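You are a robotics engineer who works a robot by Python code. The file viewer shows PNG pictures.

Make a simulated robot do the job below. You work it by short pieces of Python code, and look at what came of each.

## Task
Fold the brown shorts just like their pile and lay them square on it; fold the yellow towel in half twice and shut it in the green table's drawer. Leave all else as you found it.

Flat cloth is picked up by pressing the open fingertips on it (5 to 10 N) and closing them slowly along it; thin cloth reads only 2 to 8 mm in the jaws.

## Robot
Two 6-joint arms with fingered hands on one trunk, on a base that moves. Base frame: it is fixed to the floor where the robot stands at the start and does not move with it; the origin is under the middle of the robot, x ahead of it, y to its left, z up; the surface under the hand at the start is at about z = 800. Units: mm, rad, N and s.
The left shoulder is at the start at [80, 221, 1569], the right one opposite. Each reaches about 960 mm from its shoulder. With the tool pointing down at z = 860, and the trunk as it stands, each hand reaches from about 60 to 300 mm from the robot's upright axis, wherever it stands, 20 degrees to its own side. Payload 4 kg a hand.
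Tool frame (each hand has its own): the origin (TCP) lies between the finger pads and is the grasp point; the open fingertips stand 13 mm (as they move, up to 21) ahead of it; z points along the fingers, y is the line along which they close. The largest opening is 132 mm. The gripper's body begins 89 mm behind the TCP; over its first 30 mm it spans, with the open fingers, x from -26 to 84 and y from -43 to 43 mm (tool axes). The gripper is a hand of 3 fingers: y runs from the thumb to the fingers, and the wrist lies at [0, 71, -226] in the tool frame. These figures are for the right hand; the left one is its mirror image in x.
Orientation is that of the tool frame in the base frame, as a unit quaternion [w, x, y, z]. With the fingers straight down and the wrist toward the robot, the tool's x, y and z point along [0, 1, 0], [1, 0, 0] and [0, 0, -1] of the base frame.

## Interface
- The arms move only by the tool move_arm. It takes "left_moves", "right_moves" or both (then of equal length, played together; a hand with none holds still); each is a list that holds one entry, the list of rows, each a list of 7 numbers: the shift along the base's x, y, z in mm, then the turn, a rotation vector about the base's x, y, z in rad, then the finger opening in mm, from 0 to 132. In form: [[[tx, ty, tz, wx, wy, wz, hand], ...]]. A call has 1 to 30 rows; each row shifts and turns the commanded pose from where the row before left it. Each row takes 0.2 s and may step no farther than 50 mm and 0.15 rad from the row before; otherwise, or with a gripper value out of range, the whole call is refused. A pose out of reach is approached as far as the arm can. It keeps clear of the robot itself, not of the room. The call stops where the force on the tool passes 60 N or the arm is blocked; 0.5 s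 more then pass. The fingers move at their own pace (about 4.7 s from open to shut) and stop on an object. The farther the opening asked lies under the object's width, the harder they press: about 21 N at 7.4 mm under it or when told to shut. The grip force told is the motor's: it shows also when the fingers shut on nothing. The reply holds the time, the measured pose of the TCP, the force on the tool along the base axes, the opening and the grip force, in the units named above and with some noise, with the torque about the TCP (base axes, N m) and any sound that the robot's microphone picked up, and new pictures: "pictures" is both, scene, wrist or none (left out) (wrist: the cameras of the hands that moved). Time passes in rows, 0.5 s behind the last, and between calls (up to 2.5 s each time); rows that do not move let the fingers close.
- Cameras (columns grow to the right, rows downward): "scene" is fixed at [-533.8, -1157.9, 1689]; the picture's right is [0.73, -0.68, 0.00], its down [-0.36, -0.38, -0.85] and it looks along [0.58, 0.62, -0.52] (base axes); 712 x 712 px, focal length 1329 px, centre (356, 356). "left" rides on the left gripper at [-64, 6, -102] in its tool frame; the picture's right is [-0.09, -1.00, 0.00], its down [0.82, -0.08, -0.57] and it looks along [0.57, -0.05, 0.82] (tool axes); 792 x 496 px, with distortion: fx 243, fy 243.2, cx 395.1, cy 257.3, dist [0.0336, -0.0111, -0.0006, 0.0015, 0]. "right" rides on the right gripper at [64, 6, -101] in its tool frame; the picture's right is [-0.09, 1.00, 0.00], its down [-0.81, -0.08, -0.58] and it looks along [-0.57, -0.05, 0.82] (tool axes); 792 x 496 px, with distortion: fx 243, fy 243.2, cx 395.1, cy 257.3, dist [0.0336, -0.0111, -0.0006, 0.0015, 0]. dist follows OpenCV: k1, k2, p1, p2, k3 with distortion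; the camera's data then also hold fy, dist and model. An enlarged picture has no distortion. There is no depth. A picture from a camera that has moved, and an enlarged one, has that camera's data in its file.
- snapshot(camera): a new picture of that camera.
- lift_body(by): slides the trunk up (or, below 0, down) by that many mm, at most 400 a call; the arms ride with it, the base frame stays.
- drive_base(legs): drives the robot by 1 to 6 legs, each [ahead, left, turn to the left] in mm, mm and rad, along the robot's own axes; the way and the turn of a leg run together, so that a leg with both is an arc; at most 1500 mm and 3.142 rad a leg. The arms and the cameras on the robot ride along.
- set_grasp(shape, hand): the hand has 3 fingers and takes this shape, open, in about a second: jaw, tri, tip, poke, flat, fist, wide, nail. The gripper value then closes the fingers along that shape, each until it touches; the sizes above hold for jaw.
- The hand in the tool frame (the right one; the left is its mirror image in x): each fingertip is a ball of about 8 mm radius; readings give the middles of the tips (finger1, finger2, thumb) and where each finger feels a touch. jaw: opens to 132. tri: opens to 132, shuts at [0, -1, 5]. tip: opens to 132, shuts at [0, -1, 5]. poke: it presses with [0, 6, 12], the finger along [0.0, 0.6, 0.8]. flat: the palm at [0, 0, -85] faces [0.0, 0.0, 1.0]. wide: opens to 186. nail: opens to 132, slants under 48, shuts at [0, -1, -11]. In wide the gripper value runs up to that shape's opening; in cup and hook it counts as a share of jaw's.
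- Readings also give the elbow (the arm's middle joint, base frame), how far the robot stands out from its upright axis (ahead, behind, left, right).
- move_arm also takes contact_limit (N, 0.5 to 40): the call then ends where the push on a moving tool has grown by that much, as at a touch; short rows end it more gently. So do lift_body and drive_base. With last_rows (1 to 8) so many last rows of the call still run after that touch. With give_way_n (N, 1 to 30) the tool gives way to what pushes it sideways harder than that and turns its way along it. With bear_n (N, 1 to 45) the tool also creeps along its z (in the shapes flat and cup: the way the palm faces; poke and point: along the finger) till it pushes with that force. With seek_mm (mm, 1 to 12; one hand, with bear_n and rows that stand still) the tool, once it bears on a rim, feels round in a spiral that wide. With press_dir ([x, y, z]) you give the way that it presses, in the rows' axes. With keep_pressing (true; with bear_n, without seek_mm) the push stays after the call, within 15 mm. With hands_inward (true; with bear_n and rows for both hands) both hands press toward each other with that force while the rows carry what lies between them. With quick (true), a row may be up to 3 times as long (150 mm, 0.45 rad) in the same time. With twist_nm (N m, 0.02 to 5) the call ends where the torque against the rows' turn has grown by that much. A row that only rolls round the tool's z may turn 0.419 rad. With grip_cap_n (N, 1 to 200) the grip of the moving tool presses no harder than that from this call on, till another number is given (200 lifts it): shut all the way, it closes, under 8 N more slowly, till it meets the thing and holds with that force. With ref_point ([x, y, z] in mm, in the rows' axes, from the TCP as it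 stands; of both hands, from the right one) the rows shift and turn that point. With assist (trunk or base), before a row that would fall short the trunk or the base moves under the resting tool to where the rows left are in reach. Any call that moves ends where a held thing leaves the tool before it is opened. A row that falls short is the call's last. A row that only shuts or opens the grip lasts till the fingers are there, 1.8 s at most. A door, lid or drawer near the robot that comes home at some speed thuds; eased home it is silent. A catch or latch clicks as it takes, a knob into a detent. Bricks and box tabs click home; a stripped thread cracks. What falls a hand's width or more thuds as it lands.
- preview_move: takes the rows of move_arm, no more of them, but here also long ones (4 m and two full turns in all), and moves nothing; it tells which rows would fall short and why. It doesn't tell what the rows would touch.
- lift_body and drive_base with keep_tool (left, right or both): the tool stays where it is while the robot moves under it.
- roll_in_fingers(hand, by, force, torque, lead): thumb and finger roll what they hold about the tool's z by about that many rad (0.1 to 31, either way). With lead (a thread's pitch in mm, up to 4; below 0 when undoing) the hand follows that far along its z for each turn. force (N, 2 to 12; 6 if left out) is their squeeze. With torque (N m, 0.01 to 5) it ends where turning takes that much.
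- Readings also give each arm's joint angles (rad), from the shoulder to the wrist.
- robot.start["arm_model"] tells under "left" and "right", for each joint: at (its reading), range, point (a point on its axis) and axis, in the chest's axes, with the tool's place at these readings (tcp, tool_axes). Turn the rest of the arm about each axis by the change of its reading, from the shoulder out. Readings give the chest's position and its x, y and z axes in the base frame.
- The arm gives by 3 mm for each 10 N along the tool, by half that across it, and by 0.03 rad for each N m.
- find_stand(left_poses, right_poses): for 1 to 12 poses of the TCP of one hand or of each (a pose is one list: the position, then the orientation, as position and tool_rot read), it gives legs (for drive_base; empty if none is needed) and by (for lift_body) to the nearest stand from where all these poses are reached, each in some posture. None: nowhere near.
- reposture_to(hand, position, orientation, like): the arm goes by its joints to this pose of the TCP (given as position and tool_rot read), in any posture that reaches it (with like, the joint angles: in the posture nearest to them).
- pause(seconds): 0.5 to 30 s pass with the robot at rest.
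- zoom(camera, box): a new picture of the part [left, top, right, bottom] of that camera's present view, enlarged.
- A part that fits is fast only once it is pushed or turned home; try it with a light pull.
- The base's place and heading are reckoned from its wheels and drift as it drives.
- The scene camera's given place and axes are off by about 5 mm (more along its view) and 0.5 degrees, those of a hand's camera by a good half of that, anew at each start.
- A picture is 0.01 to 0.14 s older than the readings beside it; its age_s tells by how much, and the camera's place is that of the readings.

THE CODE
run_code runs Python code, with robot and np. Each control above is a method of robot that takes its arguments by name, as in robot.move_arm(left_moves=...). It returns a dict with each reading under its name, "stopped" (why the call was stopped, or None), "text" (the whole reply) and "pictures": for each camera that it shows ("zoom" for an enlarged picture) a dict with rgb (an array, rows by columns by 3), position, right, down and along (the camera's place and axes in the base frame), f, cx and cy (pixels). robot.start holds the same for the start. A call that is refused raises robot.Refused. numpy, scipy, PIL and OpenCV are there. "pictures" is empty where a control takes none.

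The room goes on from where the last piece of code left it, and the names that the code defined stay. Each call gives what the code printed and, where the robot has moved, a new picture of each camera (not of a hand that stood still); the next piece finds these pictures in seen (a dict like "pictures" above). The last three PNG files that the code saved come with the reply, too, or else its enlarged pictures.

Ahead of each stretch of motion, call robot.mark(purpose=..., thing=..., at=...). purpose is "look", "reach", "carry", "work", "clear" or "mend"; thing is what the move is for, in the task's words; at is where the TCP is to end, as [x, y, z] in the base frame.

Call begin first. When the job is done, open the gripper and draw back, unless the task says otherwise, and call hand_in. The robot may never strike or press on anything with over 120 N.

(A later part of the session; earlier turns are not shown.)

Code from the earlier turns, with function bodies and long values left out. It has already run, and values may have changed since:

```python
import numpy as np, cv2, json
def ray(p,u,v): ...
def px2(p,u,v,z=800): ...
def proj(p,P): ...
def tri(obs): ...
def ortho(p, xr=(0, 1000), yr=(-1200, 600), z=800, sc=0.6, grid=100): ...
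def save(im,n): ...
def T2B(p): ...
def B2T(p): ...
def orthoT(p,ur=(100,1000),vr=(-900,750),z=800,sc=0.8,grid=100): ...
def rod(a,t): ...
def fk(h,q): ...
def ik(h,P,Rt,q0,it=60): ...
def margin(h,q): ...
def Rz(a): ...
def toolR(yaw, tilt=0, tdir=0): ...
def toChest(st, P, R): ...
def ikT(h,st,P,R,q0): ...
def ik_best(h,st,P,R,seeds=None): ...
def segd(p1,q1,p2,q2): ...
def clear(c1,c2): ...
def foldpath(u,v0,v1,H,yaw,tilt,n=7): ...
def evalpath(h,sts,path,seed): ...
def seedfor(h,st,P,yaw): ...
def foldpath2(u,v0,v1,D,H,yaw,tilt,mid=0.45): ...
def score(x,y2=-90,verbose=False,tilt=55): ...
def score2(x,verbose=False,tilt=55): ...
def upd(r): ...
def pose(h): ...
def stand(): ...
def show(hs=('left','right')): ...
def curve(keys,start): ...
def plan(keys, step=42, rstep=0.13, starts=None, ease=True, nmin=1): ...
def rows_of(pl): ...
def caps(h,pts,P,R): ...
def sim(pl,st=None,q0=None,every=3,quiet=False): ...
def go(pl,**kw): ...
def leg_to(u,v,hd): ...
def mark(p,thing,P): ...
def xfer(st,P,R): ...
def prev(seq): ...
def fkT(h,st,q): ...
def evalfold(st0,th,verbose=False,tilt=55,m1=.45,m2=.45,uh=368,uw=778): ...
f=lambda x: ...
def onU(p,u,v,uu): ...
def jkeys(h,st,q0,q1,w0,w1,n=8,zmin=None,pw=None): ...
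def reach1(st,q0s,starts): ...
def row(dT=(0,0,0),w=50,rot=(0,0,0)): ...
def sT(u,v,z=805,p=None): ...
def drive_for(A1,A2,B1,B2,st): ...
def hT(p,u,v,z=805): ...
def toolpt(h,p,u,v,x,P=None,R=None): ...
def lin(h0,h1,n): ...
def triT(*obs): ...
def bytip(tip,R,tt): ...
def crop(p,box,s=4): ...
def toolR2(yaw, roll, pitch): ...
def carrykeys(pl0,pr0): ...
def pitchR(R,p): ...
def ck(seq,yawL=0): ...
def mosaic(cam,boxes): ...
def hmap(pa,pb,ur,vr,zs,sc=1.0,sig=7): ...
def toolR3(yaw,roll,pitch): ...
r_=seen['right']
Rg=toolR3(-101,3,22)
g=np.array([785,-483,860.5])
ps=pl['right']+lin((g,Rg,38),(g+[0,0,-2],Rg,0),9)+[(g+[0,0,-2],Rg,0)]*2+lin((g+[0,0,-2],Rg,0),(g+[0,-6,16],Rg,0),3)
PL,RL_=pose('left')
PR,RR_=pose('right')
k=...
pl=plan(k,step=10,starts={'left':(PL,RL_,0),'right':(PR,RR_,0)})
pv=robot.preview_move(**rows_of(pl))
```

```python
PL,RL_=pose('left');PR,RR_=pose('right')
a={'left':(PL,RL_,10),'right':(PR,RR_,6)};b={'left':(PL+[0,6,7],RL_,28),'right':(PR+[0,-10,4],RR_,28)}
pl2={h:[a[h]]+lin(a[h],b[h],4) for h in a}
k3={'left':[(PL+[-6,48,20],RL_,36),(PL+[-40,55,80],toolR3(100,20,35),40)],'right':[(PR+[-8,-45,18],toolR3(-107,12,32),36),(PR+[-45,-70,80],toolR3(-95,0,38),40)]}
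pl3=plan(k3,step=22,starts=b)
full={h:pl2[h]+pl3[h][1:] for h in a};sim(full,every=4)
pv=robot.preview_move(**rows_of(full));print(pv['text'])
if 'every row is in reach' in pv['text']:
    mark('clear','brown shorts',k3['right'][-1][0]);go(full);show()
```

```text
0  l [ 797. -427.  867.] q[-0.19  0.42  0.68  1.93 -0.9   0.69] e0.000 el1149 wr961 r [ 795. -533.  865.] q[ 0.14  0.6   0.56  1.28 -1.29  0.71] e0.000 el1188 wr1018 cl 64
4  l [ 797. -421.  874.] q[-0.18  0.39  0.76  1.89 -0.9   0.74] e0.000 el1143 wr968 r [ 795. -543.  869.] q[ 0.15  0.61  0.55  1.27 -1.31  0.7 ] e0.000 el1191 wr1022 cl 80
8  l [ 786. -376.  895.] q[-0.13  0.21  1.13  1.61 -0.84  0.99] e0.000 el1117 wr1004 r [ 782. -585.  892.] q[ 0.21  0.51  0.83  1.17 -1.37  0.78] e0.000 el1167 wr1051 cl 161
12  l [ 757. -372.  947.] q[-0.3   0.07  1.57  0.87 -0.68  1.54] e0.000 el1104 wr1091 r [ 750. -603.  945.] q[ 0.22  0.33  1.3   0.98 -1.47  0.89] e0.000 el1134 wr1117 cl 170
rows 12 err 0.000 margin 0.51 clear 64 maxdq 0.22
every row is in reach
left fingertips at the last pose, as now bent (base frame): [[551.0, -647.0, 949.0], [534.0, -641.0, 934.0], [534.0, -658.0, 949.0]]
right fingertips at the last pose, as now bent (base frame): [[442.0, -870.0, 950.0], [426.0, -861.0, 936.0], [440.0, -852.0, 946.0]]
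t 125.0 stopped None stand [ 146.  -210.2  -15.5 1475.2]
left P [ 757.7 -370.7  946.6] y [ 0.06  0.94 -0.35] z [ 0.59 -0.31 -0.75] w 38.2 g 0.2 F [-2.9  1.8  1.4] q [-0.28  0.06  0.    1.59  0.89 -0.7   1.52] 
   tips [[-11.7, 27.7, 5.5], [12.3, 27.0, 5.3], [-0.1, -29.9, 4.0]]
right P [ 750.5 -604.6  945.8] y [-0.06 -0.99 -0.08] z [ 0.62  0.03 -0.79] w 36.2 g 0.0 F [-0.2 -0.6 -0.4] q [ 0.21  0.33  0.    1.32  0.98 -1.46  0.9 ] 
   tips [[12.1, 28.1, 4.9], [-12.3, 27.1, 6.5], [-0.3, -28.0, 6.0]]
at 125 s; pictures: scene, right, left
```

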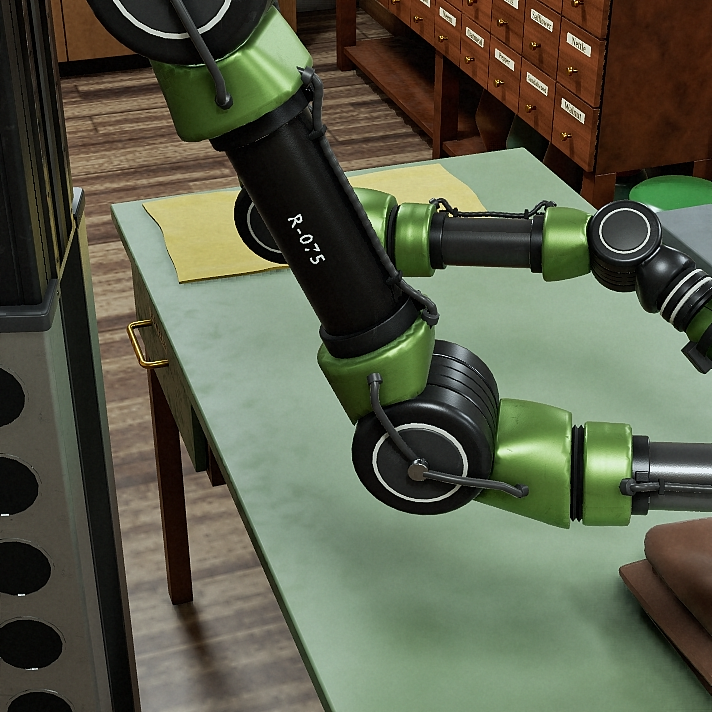

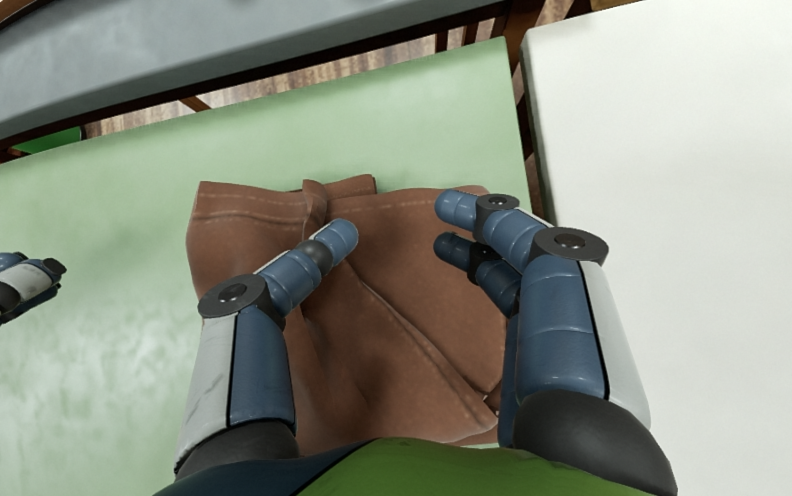

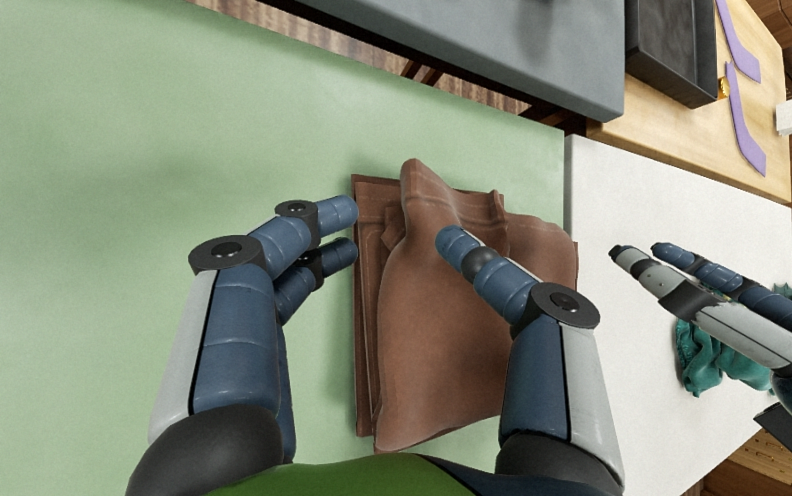

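```python
S16=dict(seen)
zb=robot.zoom(camera='left',box=[340,140,600,460])['pictures']['zoom']
ze=robot.zoom(camera='left',box=[350,145,530,265])['pictures']['zoom']
zc=robot.zoom(camera='right',box=[170,150,430,330])['pictures']['zoom']
```

```text
at 125 s; pictures: 186_zoom.png, 187_zoom.png, 188_zoom.png
```

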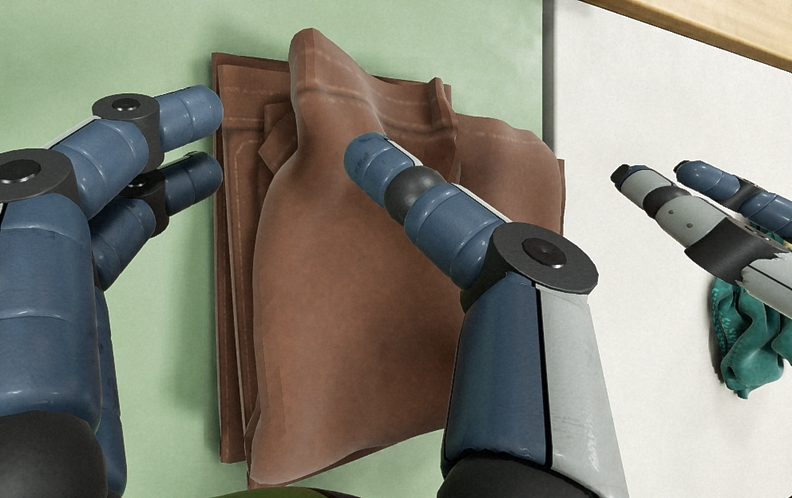

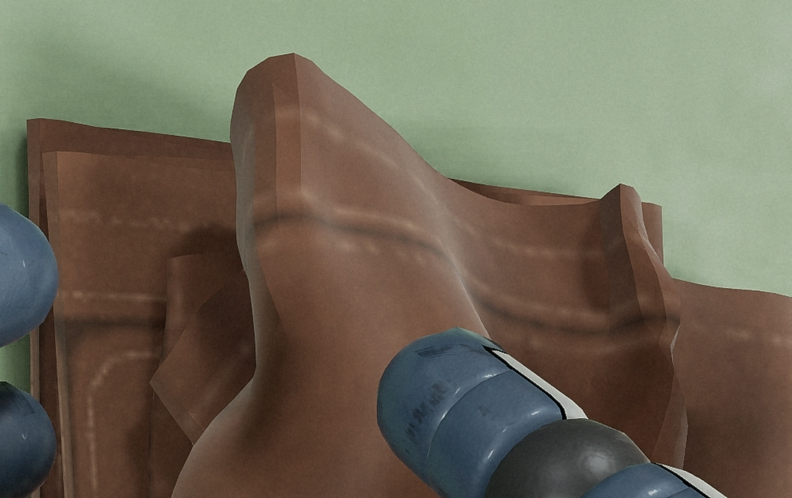

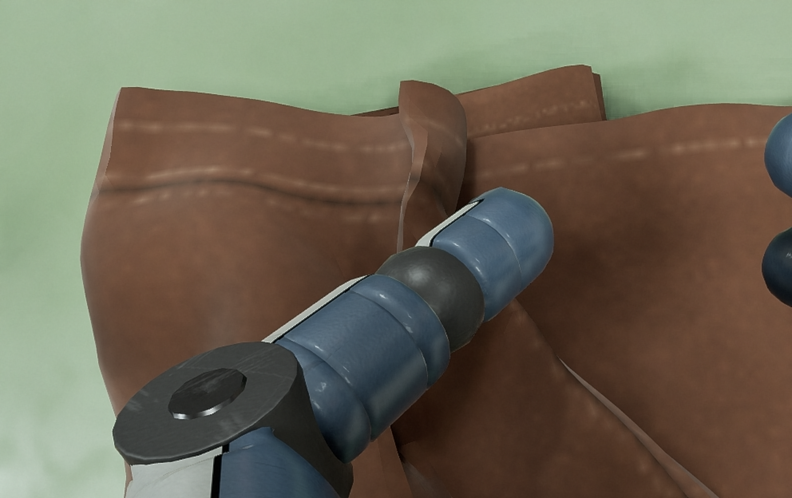

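```python
RgL=toolR3(90,6,38);RgR=toolR3(-87,6,38)
k={'left':[(np.array([680,-392,940.]),toolR3(95,12,37),42),(np.array([600,-415,905.]),RgL,42)],'right':[(np.array([675,-615,938.]),toolR3(-91,3,38),42),(np.array([600,-632,900.]),RgR,42)]}
pl=plan(k,step=28);q_=sim(pl)
pv=robot.preview_move(**rows_of(pl));print(pv['text'])
if 'every row is in reach' in pv['text']:
    mark('mend','brown shorts',k['right'][-1][0]);go(pl);show()
    zb=robot.zoom(camera='left',box=[300,130,560,350])['pictures']['zoom'];zc=robot.zoom(camera='right',box=[260,130,520,350])['pictures']['zoom']
```

```text
0  l [ 758. -371.  947.] q[-0.29  0.07  1.57  0.88 -0.69  1.52] e0.000 el1104 wr1090 r [ 751. -605.  946.] q[ 0.23  0.33  1.3   0.98 -1.47  0.89] e0.000 el1134 wr1117 cl 173
3  l [ 699. -387.  942.] q[-0.46 -0.01  1.69  0.51 -0.66  1.84] e0.000 el1100 wr1101 r [ 693. -612.  941.] q[ 0.31  0.23  1.43  0.99 -1.61  0.83] e0.000 el1119 wr1112 cl 158
6  l [ 631. -406.  923.] q[-0.67 -0.05  1.71  0.12 -0.66  2.19] e0.000 el1099 wr1093 r [ 629. -625.  919.] q[ 0.43  0.14  1.48  0.99 -1.75  0.69] e0.000 el1110 wr1090 cl 145
8  l [ 600. -415.  905.] q[-0.77 -0.06  1.68 -0.04 -0.66  2.34] e0.000 el1099 wr1079 r [ 600. -632.  900.] q[ 0.49  0.11  1.46  0.97 -1.8   0.59] e0.000 el1107 wr1071 cl 141
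rows 8 err 0.000 margin 0.20 clear 141 maxdq 0.15
every row is in reach
left fingertips at the last pose, as now bent (base frame): [[400.0, -607.0, 906.0], [382.0, -598.0, 892.0], [365.0, -652.0, 903.0]]
right fingertips at the last pose, as now bent (base frame): [[290.0, -853.0, 901.0], [274.0, -845.0, 886.0], [299.0, -796.0, 898.0]]
t 127.2 stopped None stand [ 146.1 -210.2  -15.5 1475.2]
left P [ 599.3 -415.4  905.3] y [ 0.05  1.   -0.05] z [ 0.62 -0.07 -0.78] w 41.0 g 0.0 F [-2.2  2.   1.5] q [-0.77 -0.07  0.    1.69 -0.04 -0.66  2.34] 
   tips [[-12.0, 29.3, 7.1], [11.6, 28.3, 4.9], [0.5, -29.9, 4.0]]
right P [ 599.3 -631.8  900.1] y [ 0.11 -0.99 -0.09] z [ 0.61  0.14 -0.78] w 42.1 g 0.1 F [-0.1 -1.2  0.2] q [ 0.48  0.1   0.    1.48  0.98 -1.8   0.61] 
   tips [[12.2, 29.0, 5.1], [-12.5, 29.3, 5.0], [-0.2, -29.7, 3.9]]
at 127 s; pictures: scene, right, left, 191_zoom.png, 192_zoom.png
```

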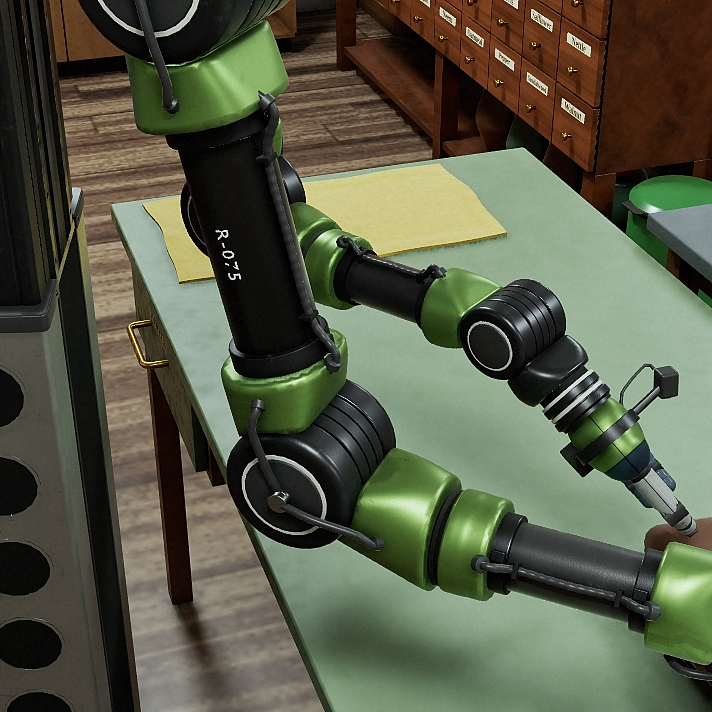

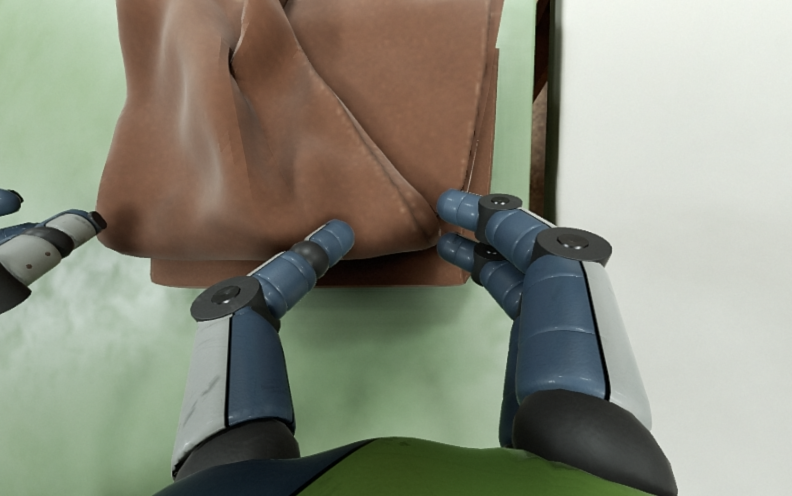

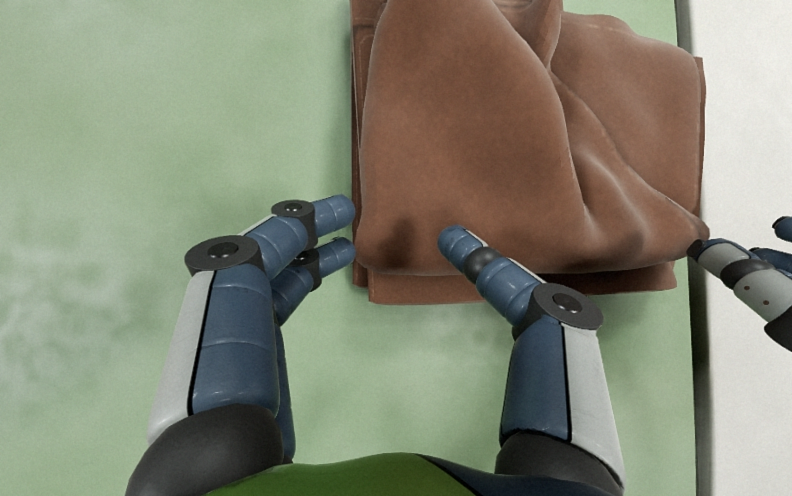

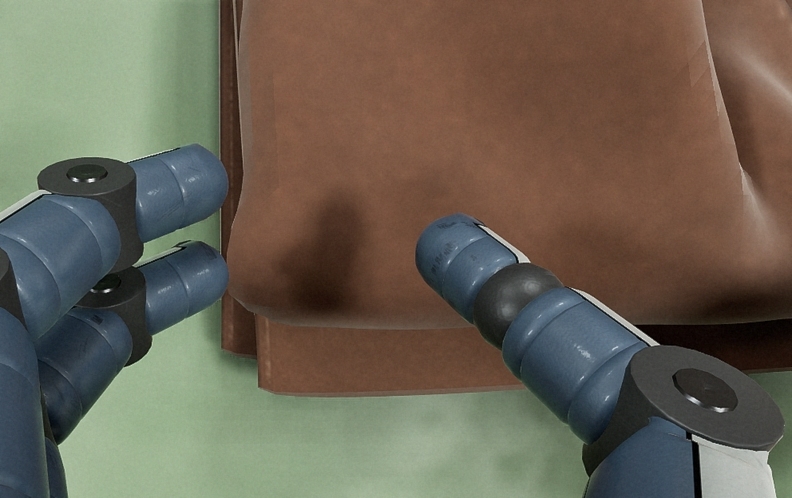

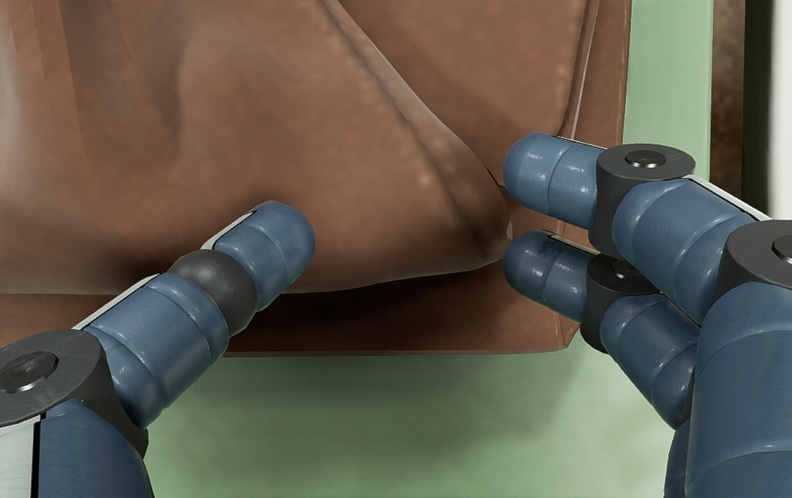

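```python
l_,r_=seen['left'],seen['right']
print('R end',triT((l_,707,232),(r_,438,228)),'seam pt',triT((l_,690,222),(r_,420,215)))
for z in (845,855,865):print(z,'L end',hT(zb,232,290,z).round(),hT(zb,243,180,z).round(),'fold',hT(zb,380,328,z).round(),'| R end',hT(zc,510,225,z).round(),hT(zc,500,262,z).round(),hT(zc,455,135,z).round(),'fold',hT(zc,350,288,z).round())
print('leg edge R',hT(zc,560,135,835).round(),'pile near',hT(zb,380,394,826).round(),hT(zc,400,354,826).round(),'hem R',hT(l_,694,52,840).round())
```

```text
R end (array([ 617.3, -652.1,  863.5]), array([2.7, 2.7])) seam pt (array([ 625.3, -640.4,  861.8]), array([2.1, 2.1]))
845 L end [ 595. -394.] [ 631. -396.] fold [ 584. -442.] | R end [ 616. -654.] [ 605. -651.] [ 645. -636.] fold [ 595. -604.]
855 L end [ 595. -394.] [ 628. -397.] fold [ 584. -440.] | R end [ 615. -654.] [ 604. -651.] [ 642. -637.] fold [ 595. -607.]
865 L end [ 594. -395.] [ 626. -397.] fold [ 584. -438.] | R end [ 613. -653.] [ 603. -651.] [ 638. -637.] fold [ 594. -609.]
leg edge R [ 648. -669.] pile near [ 560. -446.] [ 573. -618.] hem R [ 786. -685.]
at 127 s; pictures: none, as the robot has not moved
```

```python
gL=np.array([603,-413,855.]);gR=np.array([614,-637,855.5])
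pl=plan({'left':[(gL+[0,3,22],RgL,42),(gL,RgL,42)],'right':[(gR+[-2,-3,22],RgR,42),(gR,RgR,42)]},step=12)
mark('mend','brown shorts',gR);go(pl);show()
ps={}
for h,g,R,s in(('left',gL,RgL,-1),('right',gR,RgR,1)):
    e=g+[0,s*16,-2]
    ps[h]=[(g,R,42)]+lin((g,R,42),(e,R,0),10)+[(e,R,0)]*2
go(ps);show()
zb=robot.zoom(camera='left',box=[300,130,560,350])['pictures']['zoom'];zc=robot.zoom(camera='right',box=[260,130,520,350])['pictures']['zoom']
```

```text
t 129.1 stopped None stand [ 146.  -210.2  -15.5 1475.3]
left P [ 602.7 -412.6  855.7] y [ 0.05  1.   -0.05] z [ 0.61 -0.07 -0.79] w 41.3 g 0.1 F [-2.3  1.7  2.8] q [-0.75 -0.05  0.    1.53 -0.02 -0.52  2.32] 
   tips [[-12.0, 29.3, 7.1], [11.6, 28.3, 4.9], [0.5, -29.9, 4.0]]
right P [ 614.3 -637.3  856. ] y [ 0.11 -0.99 -0.08] z [ 0.61  0.13 -0.78] w 42.2 g 0.1 F [-0.8 -1.4  2.8] q [ 0.46  0.17  0.    1.27  0.96 -1.7   0.49] 
   tips [[12.2, 29.0, 5.1], [-12.5, 29.3, 5.0], [-0.2, -29.7, 3.9]]
t 131.5 stopped None stand [ 146.1 -210.2  -15.5 1475.3]
left P [ 602.4 -428.2  854.7] y [ 0.05  1.   -0.04] z [ 0.61 -0.07 -0.79] w 13.6 g 21.2 F [-1.3  5.3  7.1] q [-0.77 -0.01  0.    1.49 -0.06 -0.52  2.37] 
   tips [[-11.2, 7.5, 2.7], [11.5, 10.7, 2.9], [0.1, -7.0, 0.3]]
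right P [ 614.5 -621.5  855.5] y [ 0.12 -0.99 -0.08] z [ 0.61  0.14 -0.78] w 7.5 g 21.2 F [-0.7 -4.6  4.3] q [ 0.43  0.14  0.    1.3   0.96 -1.68  0.51] 
   tips [[11.9, 4.6, 3.2], [-11.3, 8.9, 2.6], [0.0, -4.4, 1.0]]
at 132 s; pictures: scene, right, left, 196_zoom.png, 197_zoom.png
```

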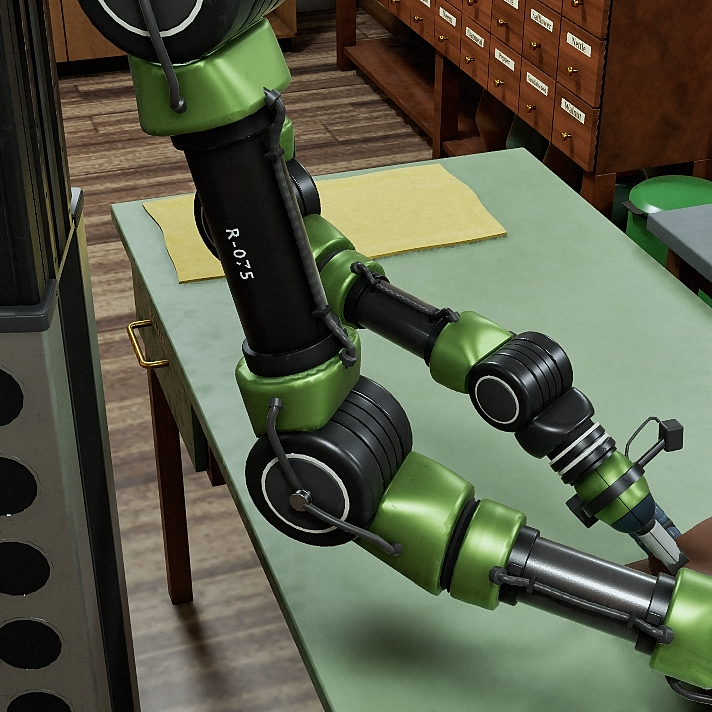

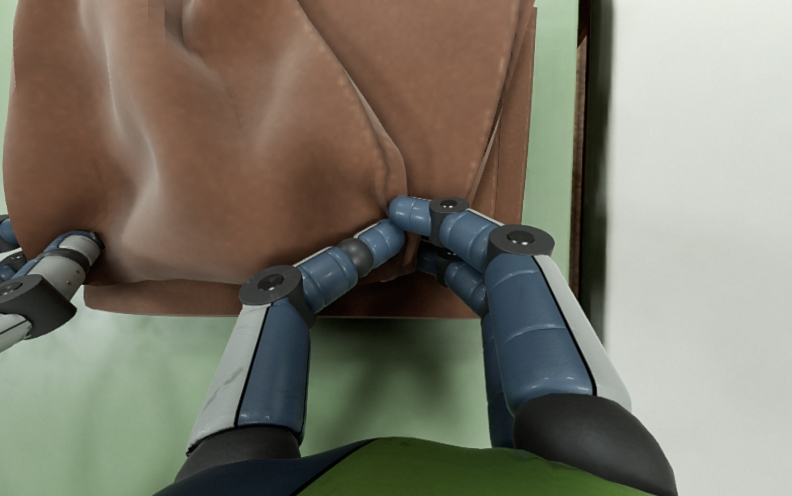

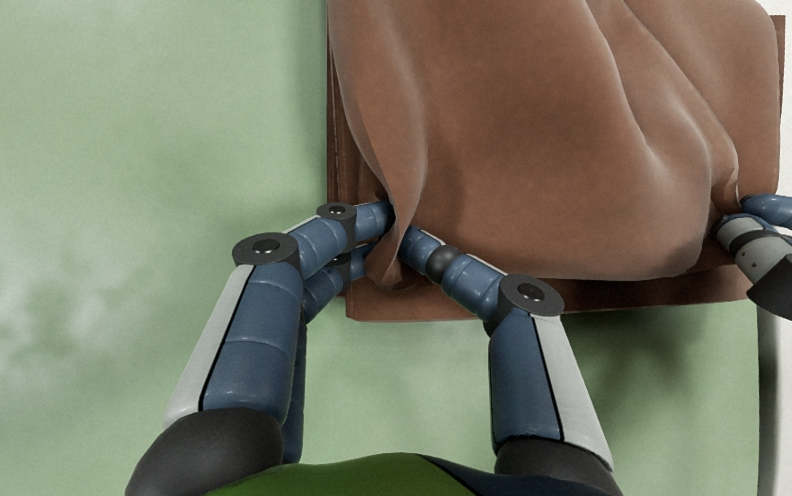

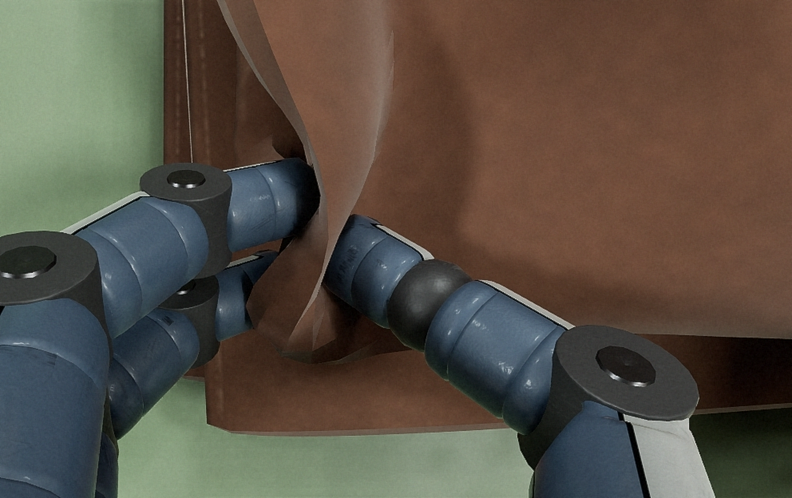

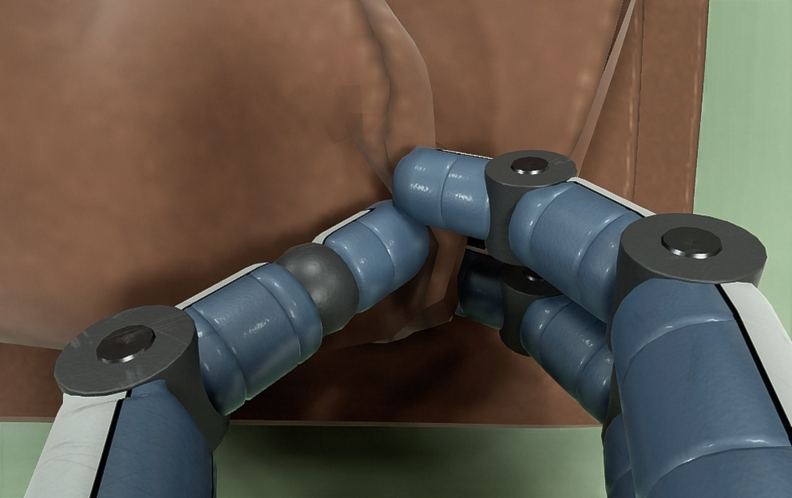

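```python
pl0,RL0=pose('left');pr0,RR0=pose('right')
k={'left':[(pl0+[5,0,42],pitchR(RL0,-4),0)],'right':[(pr0+[5,0,42],pitchR(RR0,-4),0)]}
mark('mend','brown shorts',k['right'][0][0]);go(plan(k,step=11,starts={h:(*pose(h),0) for h in k}));show()
zc=robot.zoom(camera='right',box=[280,100,540,350])['pictures']['zoom'];zb=robot.zoom(camera='left',box=[580,100,792,350])['pictures']['zoom']
```

```text
t 133.0 stopped None stand [ 146.  -210.2  -15.5 1475.2]
left P [ 607.9 -429.4  895.5] y [ 0.05  1.   -0.06] z [ 0.55 -0.08 -0.83] w 10.7 g 21.2 F [-1.5  1.6  0.6] q [-0.73 -0.01  0.    1.63  0.07 -0.69  2.29] 
   tips [[-11.2, 7.5, 2.7], [12.2, 10.5, 3.4], [0.1, -7.0, 0.3]]
right P [ 619.9 -621.   895.4] y [ 0.11 -0.99 -0.08] z [ 0.55  0.13 -0.83] w 6.4 g 21.0 F [-0.8 -1.  -1. ] q [ 0.4   0.15  0.    1.44  0.94 -1.77  0.69] 
   tips [[11.6, 2.5, 2.3], [-12.0, 7.6, 4.3], [-0.3, -2.9, 0.6]]
at 133 s; pictures: scene, right, left, 200_zoom.png, 201_zoom.png
```

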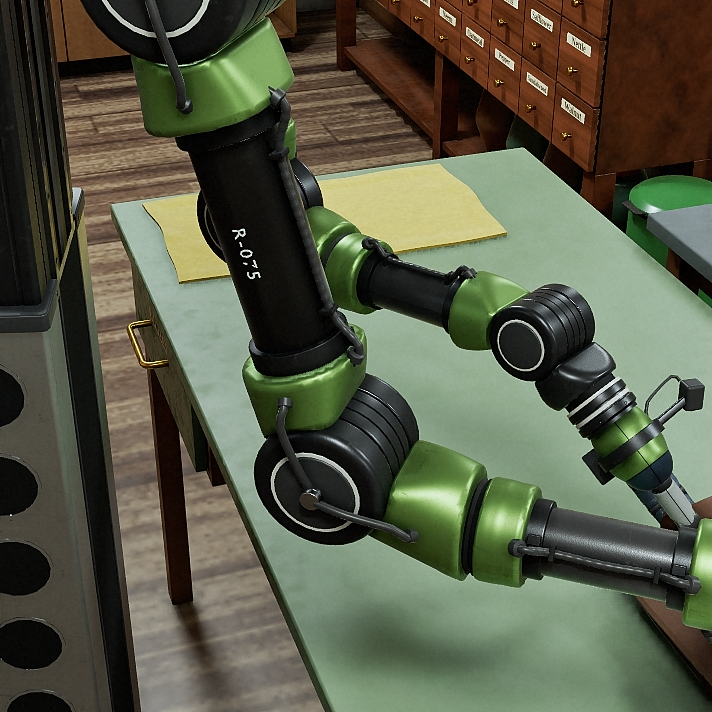

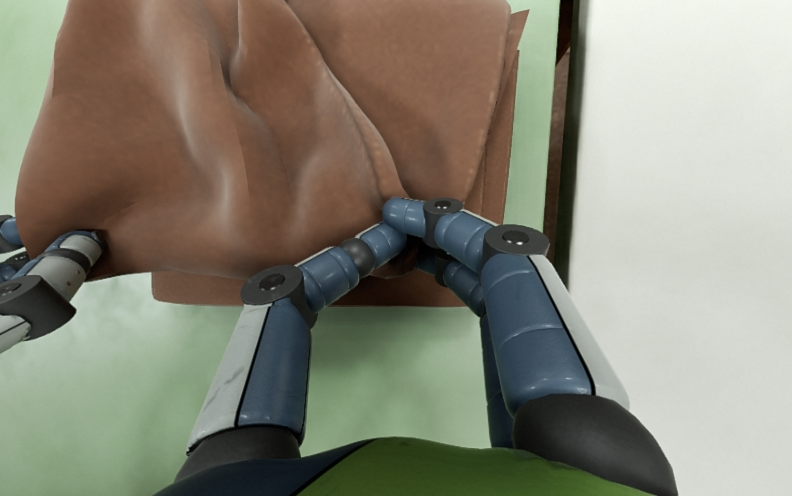

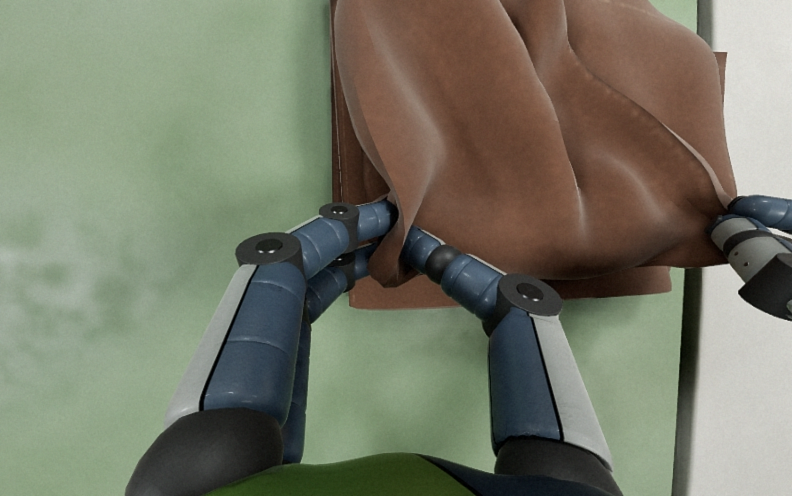

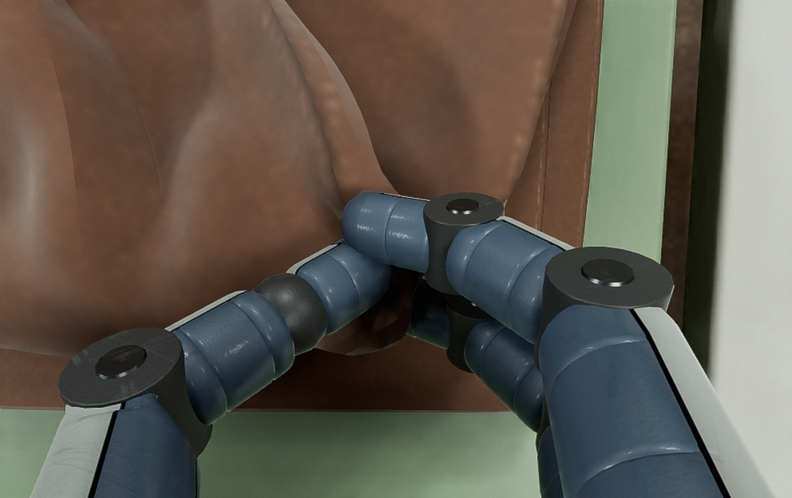

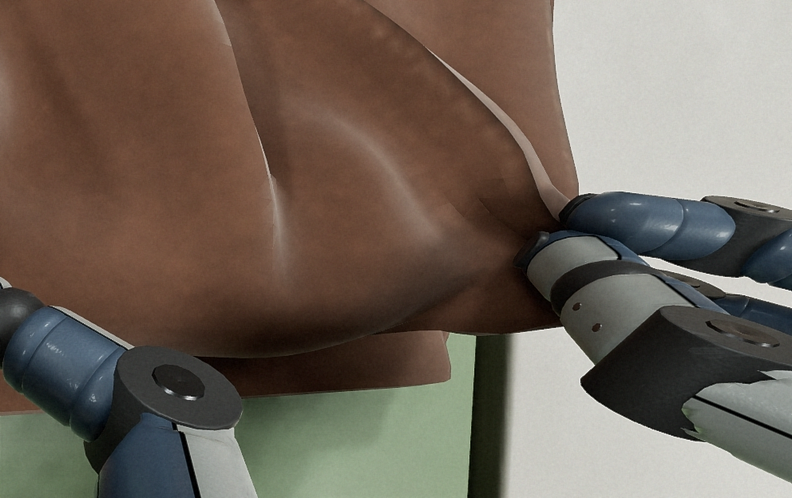

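```python
PL,RL_=pose('left');PR,RR_=pose('right')
RgR=toolR3(-87,9,22);gR=bytip([612,-676,841],RgR,[0,33.5,5]);print(gR,[ (gR+RgR@np.array(t)).round() for t in ([12,33.5,5],[-12,33.5,5],[0,-34,4])])
aR=(PR,RR_,0);bR=(pr0+[0,-4,5],RR0,0);cR=(gR+[0,0,14],toolR3(-87,8,27),50)
aL=(PL,RL_,0);bL=(pl0+[0,0,6],RL0,0)
ps={'right':[aR]+lin(aR,bR,3)+lin((bR[0],bR[1],6),cR,8)+lin(cR,(gR+[0,0,3],RgR,50),2),'left':[aL]+lin(aL,bL,3)+[bL]*10}
sim(ps,quiet=True)
mark('mend','brown shorts',gR);go(ps);show()
zc=robot.zoom(camera='right',box=[280,100,540,350])['pictures']['zoom']
```

```text
[ 606.5  -643.94  850.44] [array([ 623., -675.,  845.]), array([ 601., -677.,  837.]), array([ 604., -610.,  852.])]
rows 13 err 0.000 margin 0.17 clear 116 maxdq 0.06
t 137.5 stopped None stand [ 146.  -210.2  -15.5 1475.2]
left P [ 602.9 -428.   860.1] y [ 0.06  1.   -0.04] z [ 0.61 -0.07 -0.79] w 10.7 g 21.0 F [-2.6  2.8  2.5] q [-0.77 -0.02  0.    1.51 -0.04 -0.53  2.35] 
   tips [[-11.2, 7.5, 2.7], [10.9, 8.4, 4.7], [0.1, -7.0, 0.3]]
right P [ 605.9 -644.1  854.3] y [ 0.11 -0.98 -0.15] z [ 0.36  0.18 -0.91] w 50.1 g 0.0 F [-0.3 -0.1  2.2] q [ 0.42  0.29  0.    1.17  0.85 -1.84  0.72] 
   tips [[12.2, 33.2, 5.1], [-12.5, 32.7, 4.9], [-0.1, -34.4, 4.3]]
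at 138 s; pictures: scene, right, left, 204_zoom.png
```

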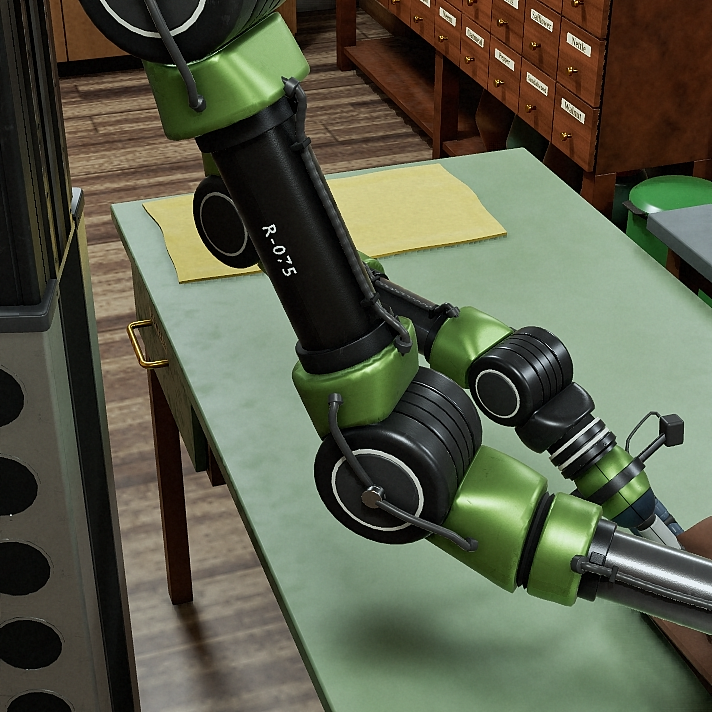

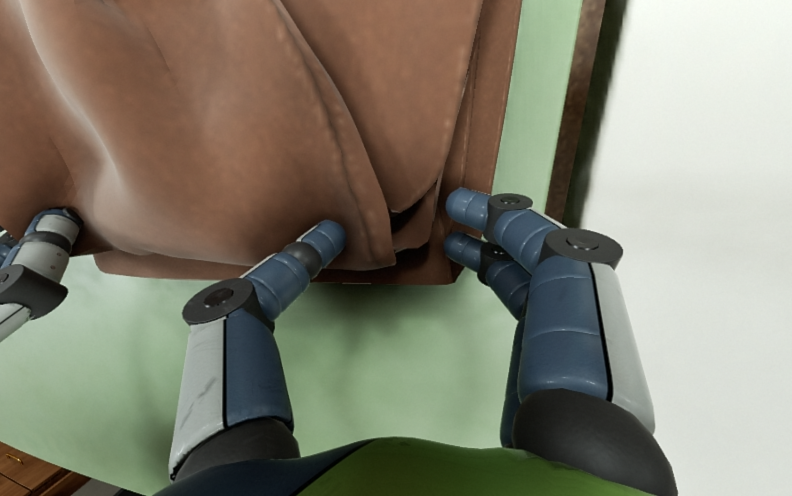

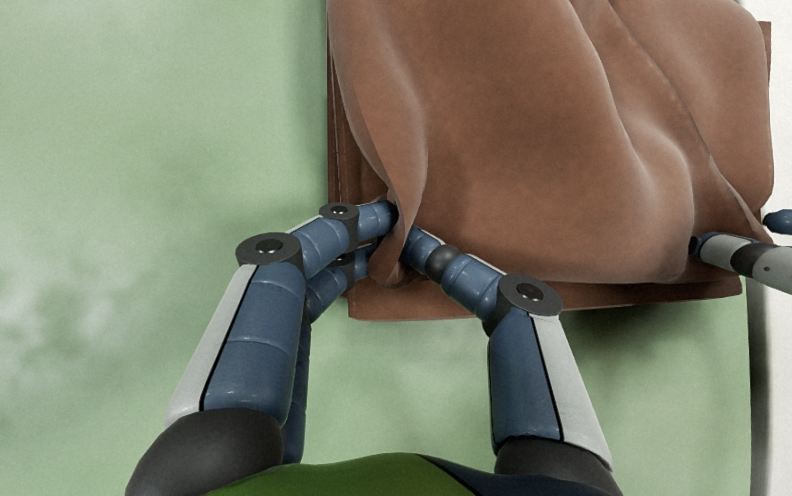

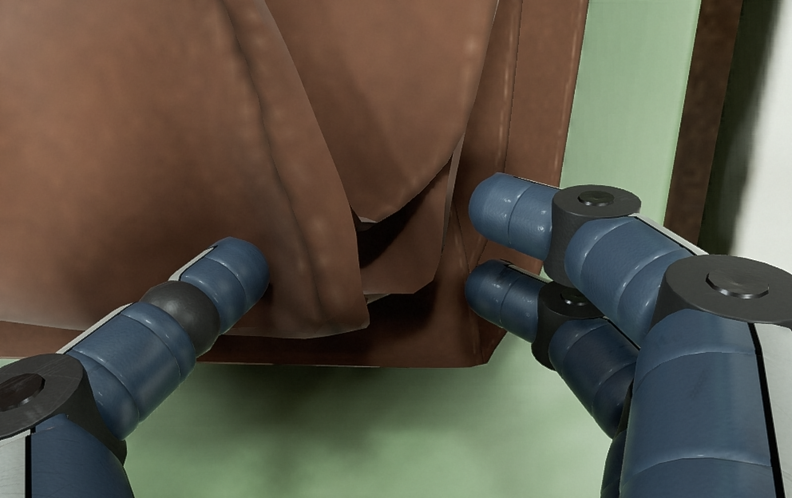

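```python
PR,RR_=pose('right')
RgR=toolR3(-87,9,20);gR=bytip([624,-676,841.5],RgR,[0,39.5,5]);print(gR,[ (gR+RgR@np.array(t)).round() for t in ([12,39.5,5],[-12,39.5,5],[0,-40,4])])
a=(PR,RR_,50);m=((PR+gR)/2+[0,0,16],RgR,58);g=(gR,RgR,62);e=(gR+[-1,24,-3],RgR,0)
ps=[a]+lin(a,m,2)+[(gR+[0,0,12],RgR,62),(gR+[0,0,4],RgR,62),g]+lin(g,e,14)+[e]*2
sim({'right':ps},quiet=True)
mark('mend','brown shorts',e[0]);go({'right':ps});show(['right'])
pl0,RL0=pose('left');pr0,RR0=pose('right')
k={'left':[(pl0+[6,0,36],pitchR(RL0,-2),0)],'right':[(pr0+[6,0,44],pitchR(RR0,4),0)]}
go(plan(k,step=11,starts={h:(*pose(h),0) for h in k}));show()
zc=robot.zoom(camera='right',box=[280,100,540,350])['pictures']['zoom']
```

```text
[ 618.2  -638.02  851.95] [array([ 635., -675.,  846.]), array([ 613., -677.,  837.]), array([ 615., -598.,  854.])]
rows 21 err 0.000 margin 0.14 clear 124 maxdq 0.04
t 142.0 stopped None stand [ 146.  -210.2  -15.5 1475.3]
right P [ 617.1 -616.7  852.2] y [ 0.1  -0.99 -0.14] z [ 0.33  0.17 -0.93] w 15.4 g 21.2 F [-1.7 -6.2  9.8] q [ 0.35  0.27  0.    1.2   0.84 -1.8   0.8 ] 
   tips [[12.3, 11.3, 2.4], [-11.9, 12.4, 3.8], [0.0, -8.3, -0.5]]
t 144.4 stopped None stand [ 146.  -210.2  -15.5 1475.2]
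left P [ 609.  -427.6  895.4] y [ 0.05  1.   -0.04] z [ 0.59 -0.07 -0.81] w 10.6 g 21.1 F [-1.7  1.4  0.3] q [-0.75 -0.02  0.    1.62  0.01 -0.67  2.31] 
   tips [[-11.2, 7.5, 2.7], [10.9, 8.4, 4.7], [0.1, -7.0, 0.3]]
right P [ 622.9 -613.9  892.6] y [ 0.12 -0.98 -0.14] z [ 0.39  0.18 -0.9 ] w 7.4 g 9.2 F [ 0.2 -0.6 -0.7] q [ 0.36  0.24  0.    1.35  0.9  -1.85  0.84] 
   tips [[12.1, 8.5, 3.5], [-11.2, 8.8, 4.1], [-0.2, -6.6, 1.0]]
at 144 s; pictures: scene, right, left, 208_zoom.png
```

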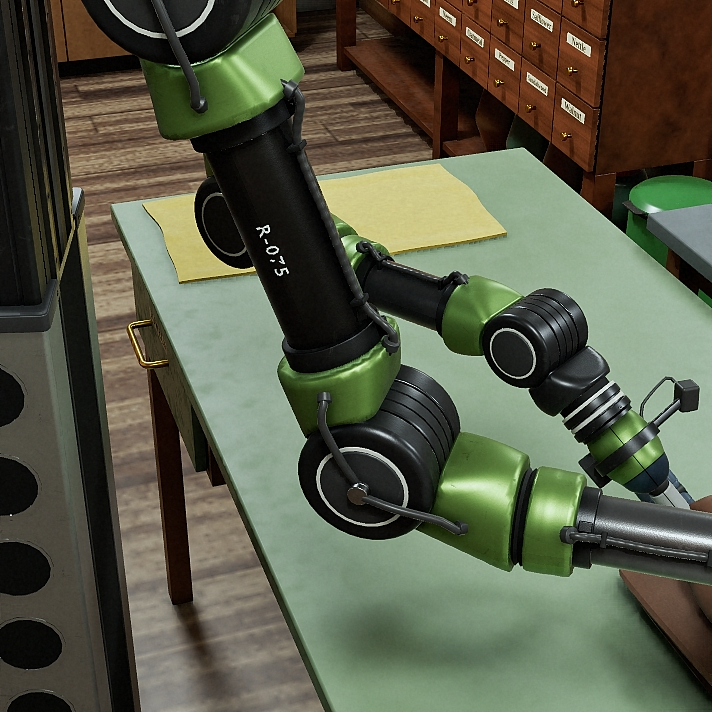

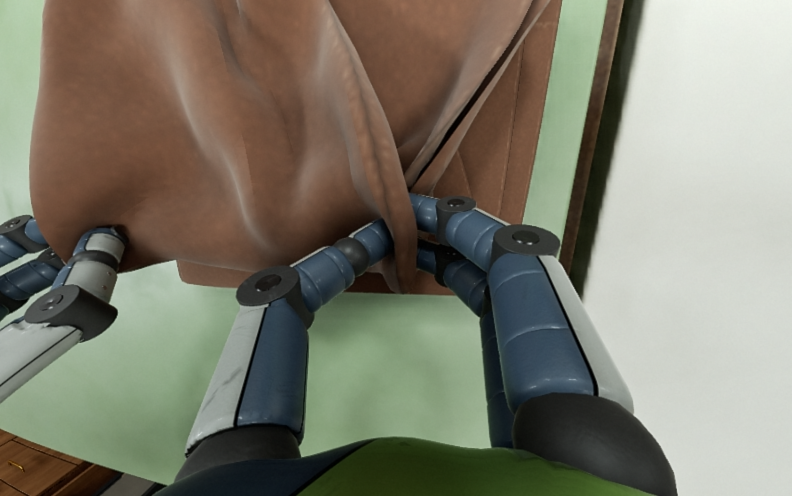

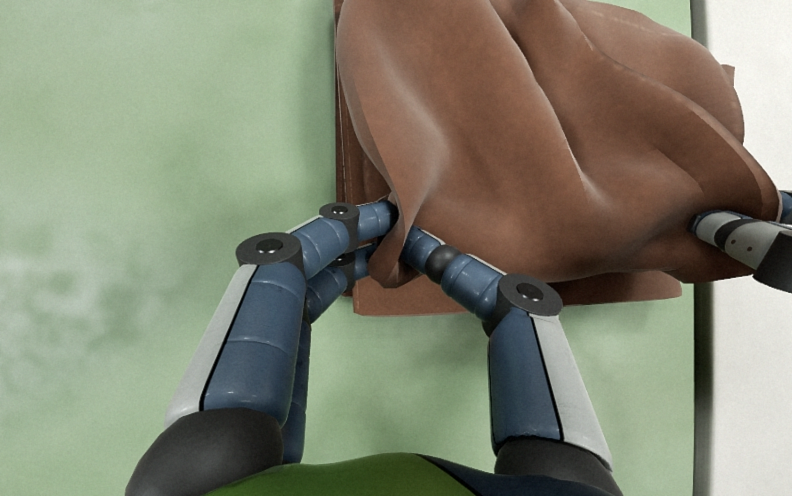

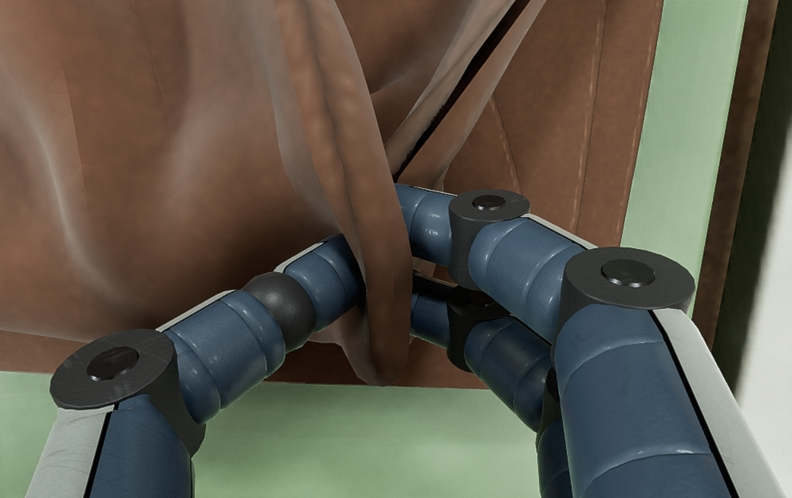

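```python
show()
print(seen.keys())
```

```text
t 144.4 stopped None stand [ 146.  -210.2  -15.5 1475.2]
left P [ 609.  -427.6  895.4] y [ 0.05  1.   -0.04] z [ 0.59 -0.07 -0.81] w 10.6 g 21.1 F [-1.7  1.4  0.3] q [-0.75 -0.02  0.    1.62  0.01 -0.67  2.31] 
   tips [[-11.2, 7.5, 2.7], [10.9, 8.4, 4.7], [0.1, -7.0, 0.3]]
right P [ 622.9 -613.9  892.6] y [ 0.12 -0.98 -0.14] z [ 0.39  0.18 -0.9 ] w 7.4 g 9.2 F [ 0.2 -0.6 -0.7] q [ 0.36  0.24  0.    1.35  0.9  -1.85  0.84] 
   tips [[12.1, 8.5, 3.5], [-11.2, 8.8, 4.1], [-0.2, -6.6, 1.0]]
dict_keys(['scene', 'right', 'left'])
at 144 s; pictures: none, as the robot has not moved
```

```python
z=robot.zoom(camera='scene',box=[370,120,600,350])['pictures']['zoom']
save(z['rgb'],'a.png')
l=robot.snapshot(camera='left');r=robot.snapshot(camera='right')
upd(r)
save(np.vstack([l['pictures']['left']['rgb'],r['pictures']['right']['rgb']]),'b.png')
print(r['text'][:1500])
save(seen['scene']['rgb'],'c.png')
```

```text
taken
at 144 s; pictures: a.png, b.png, c.png
```

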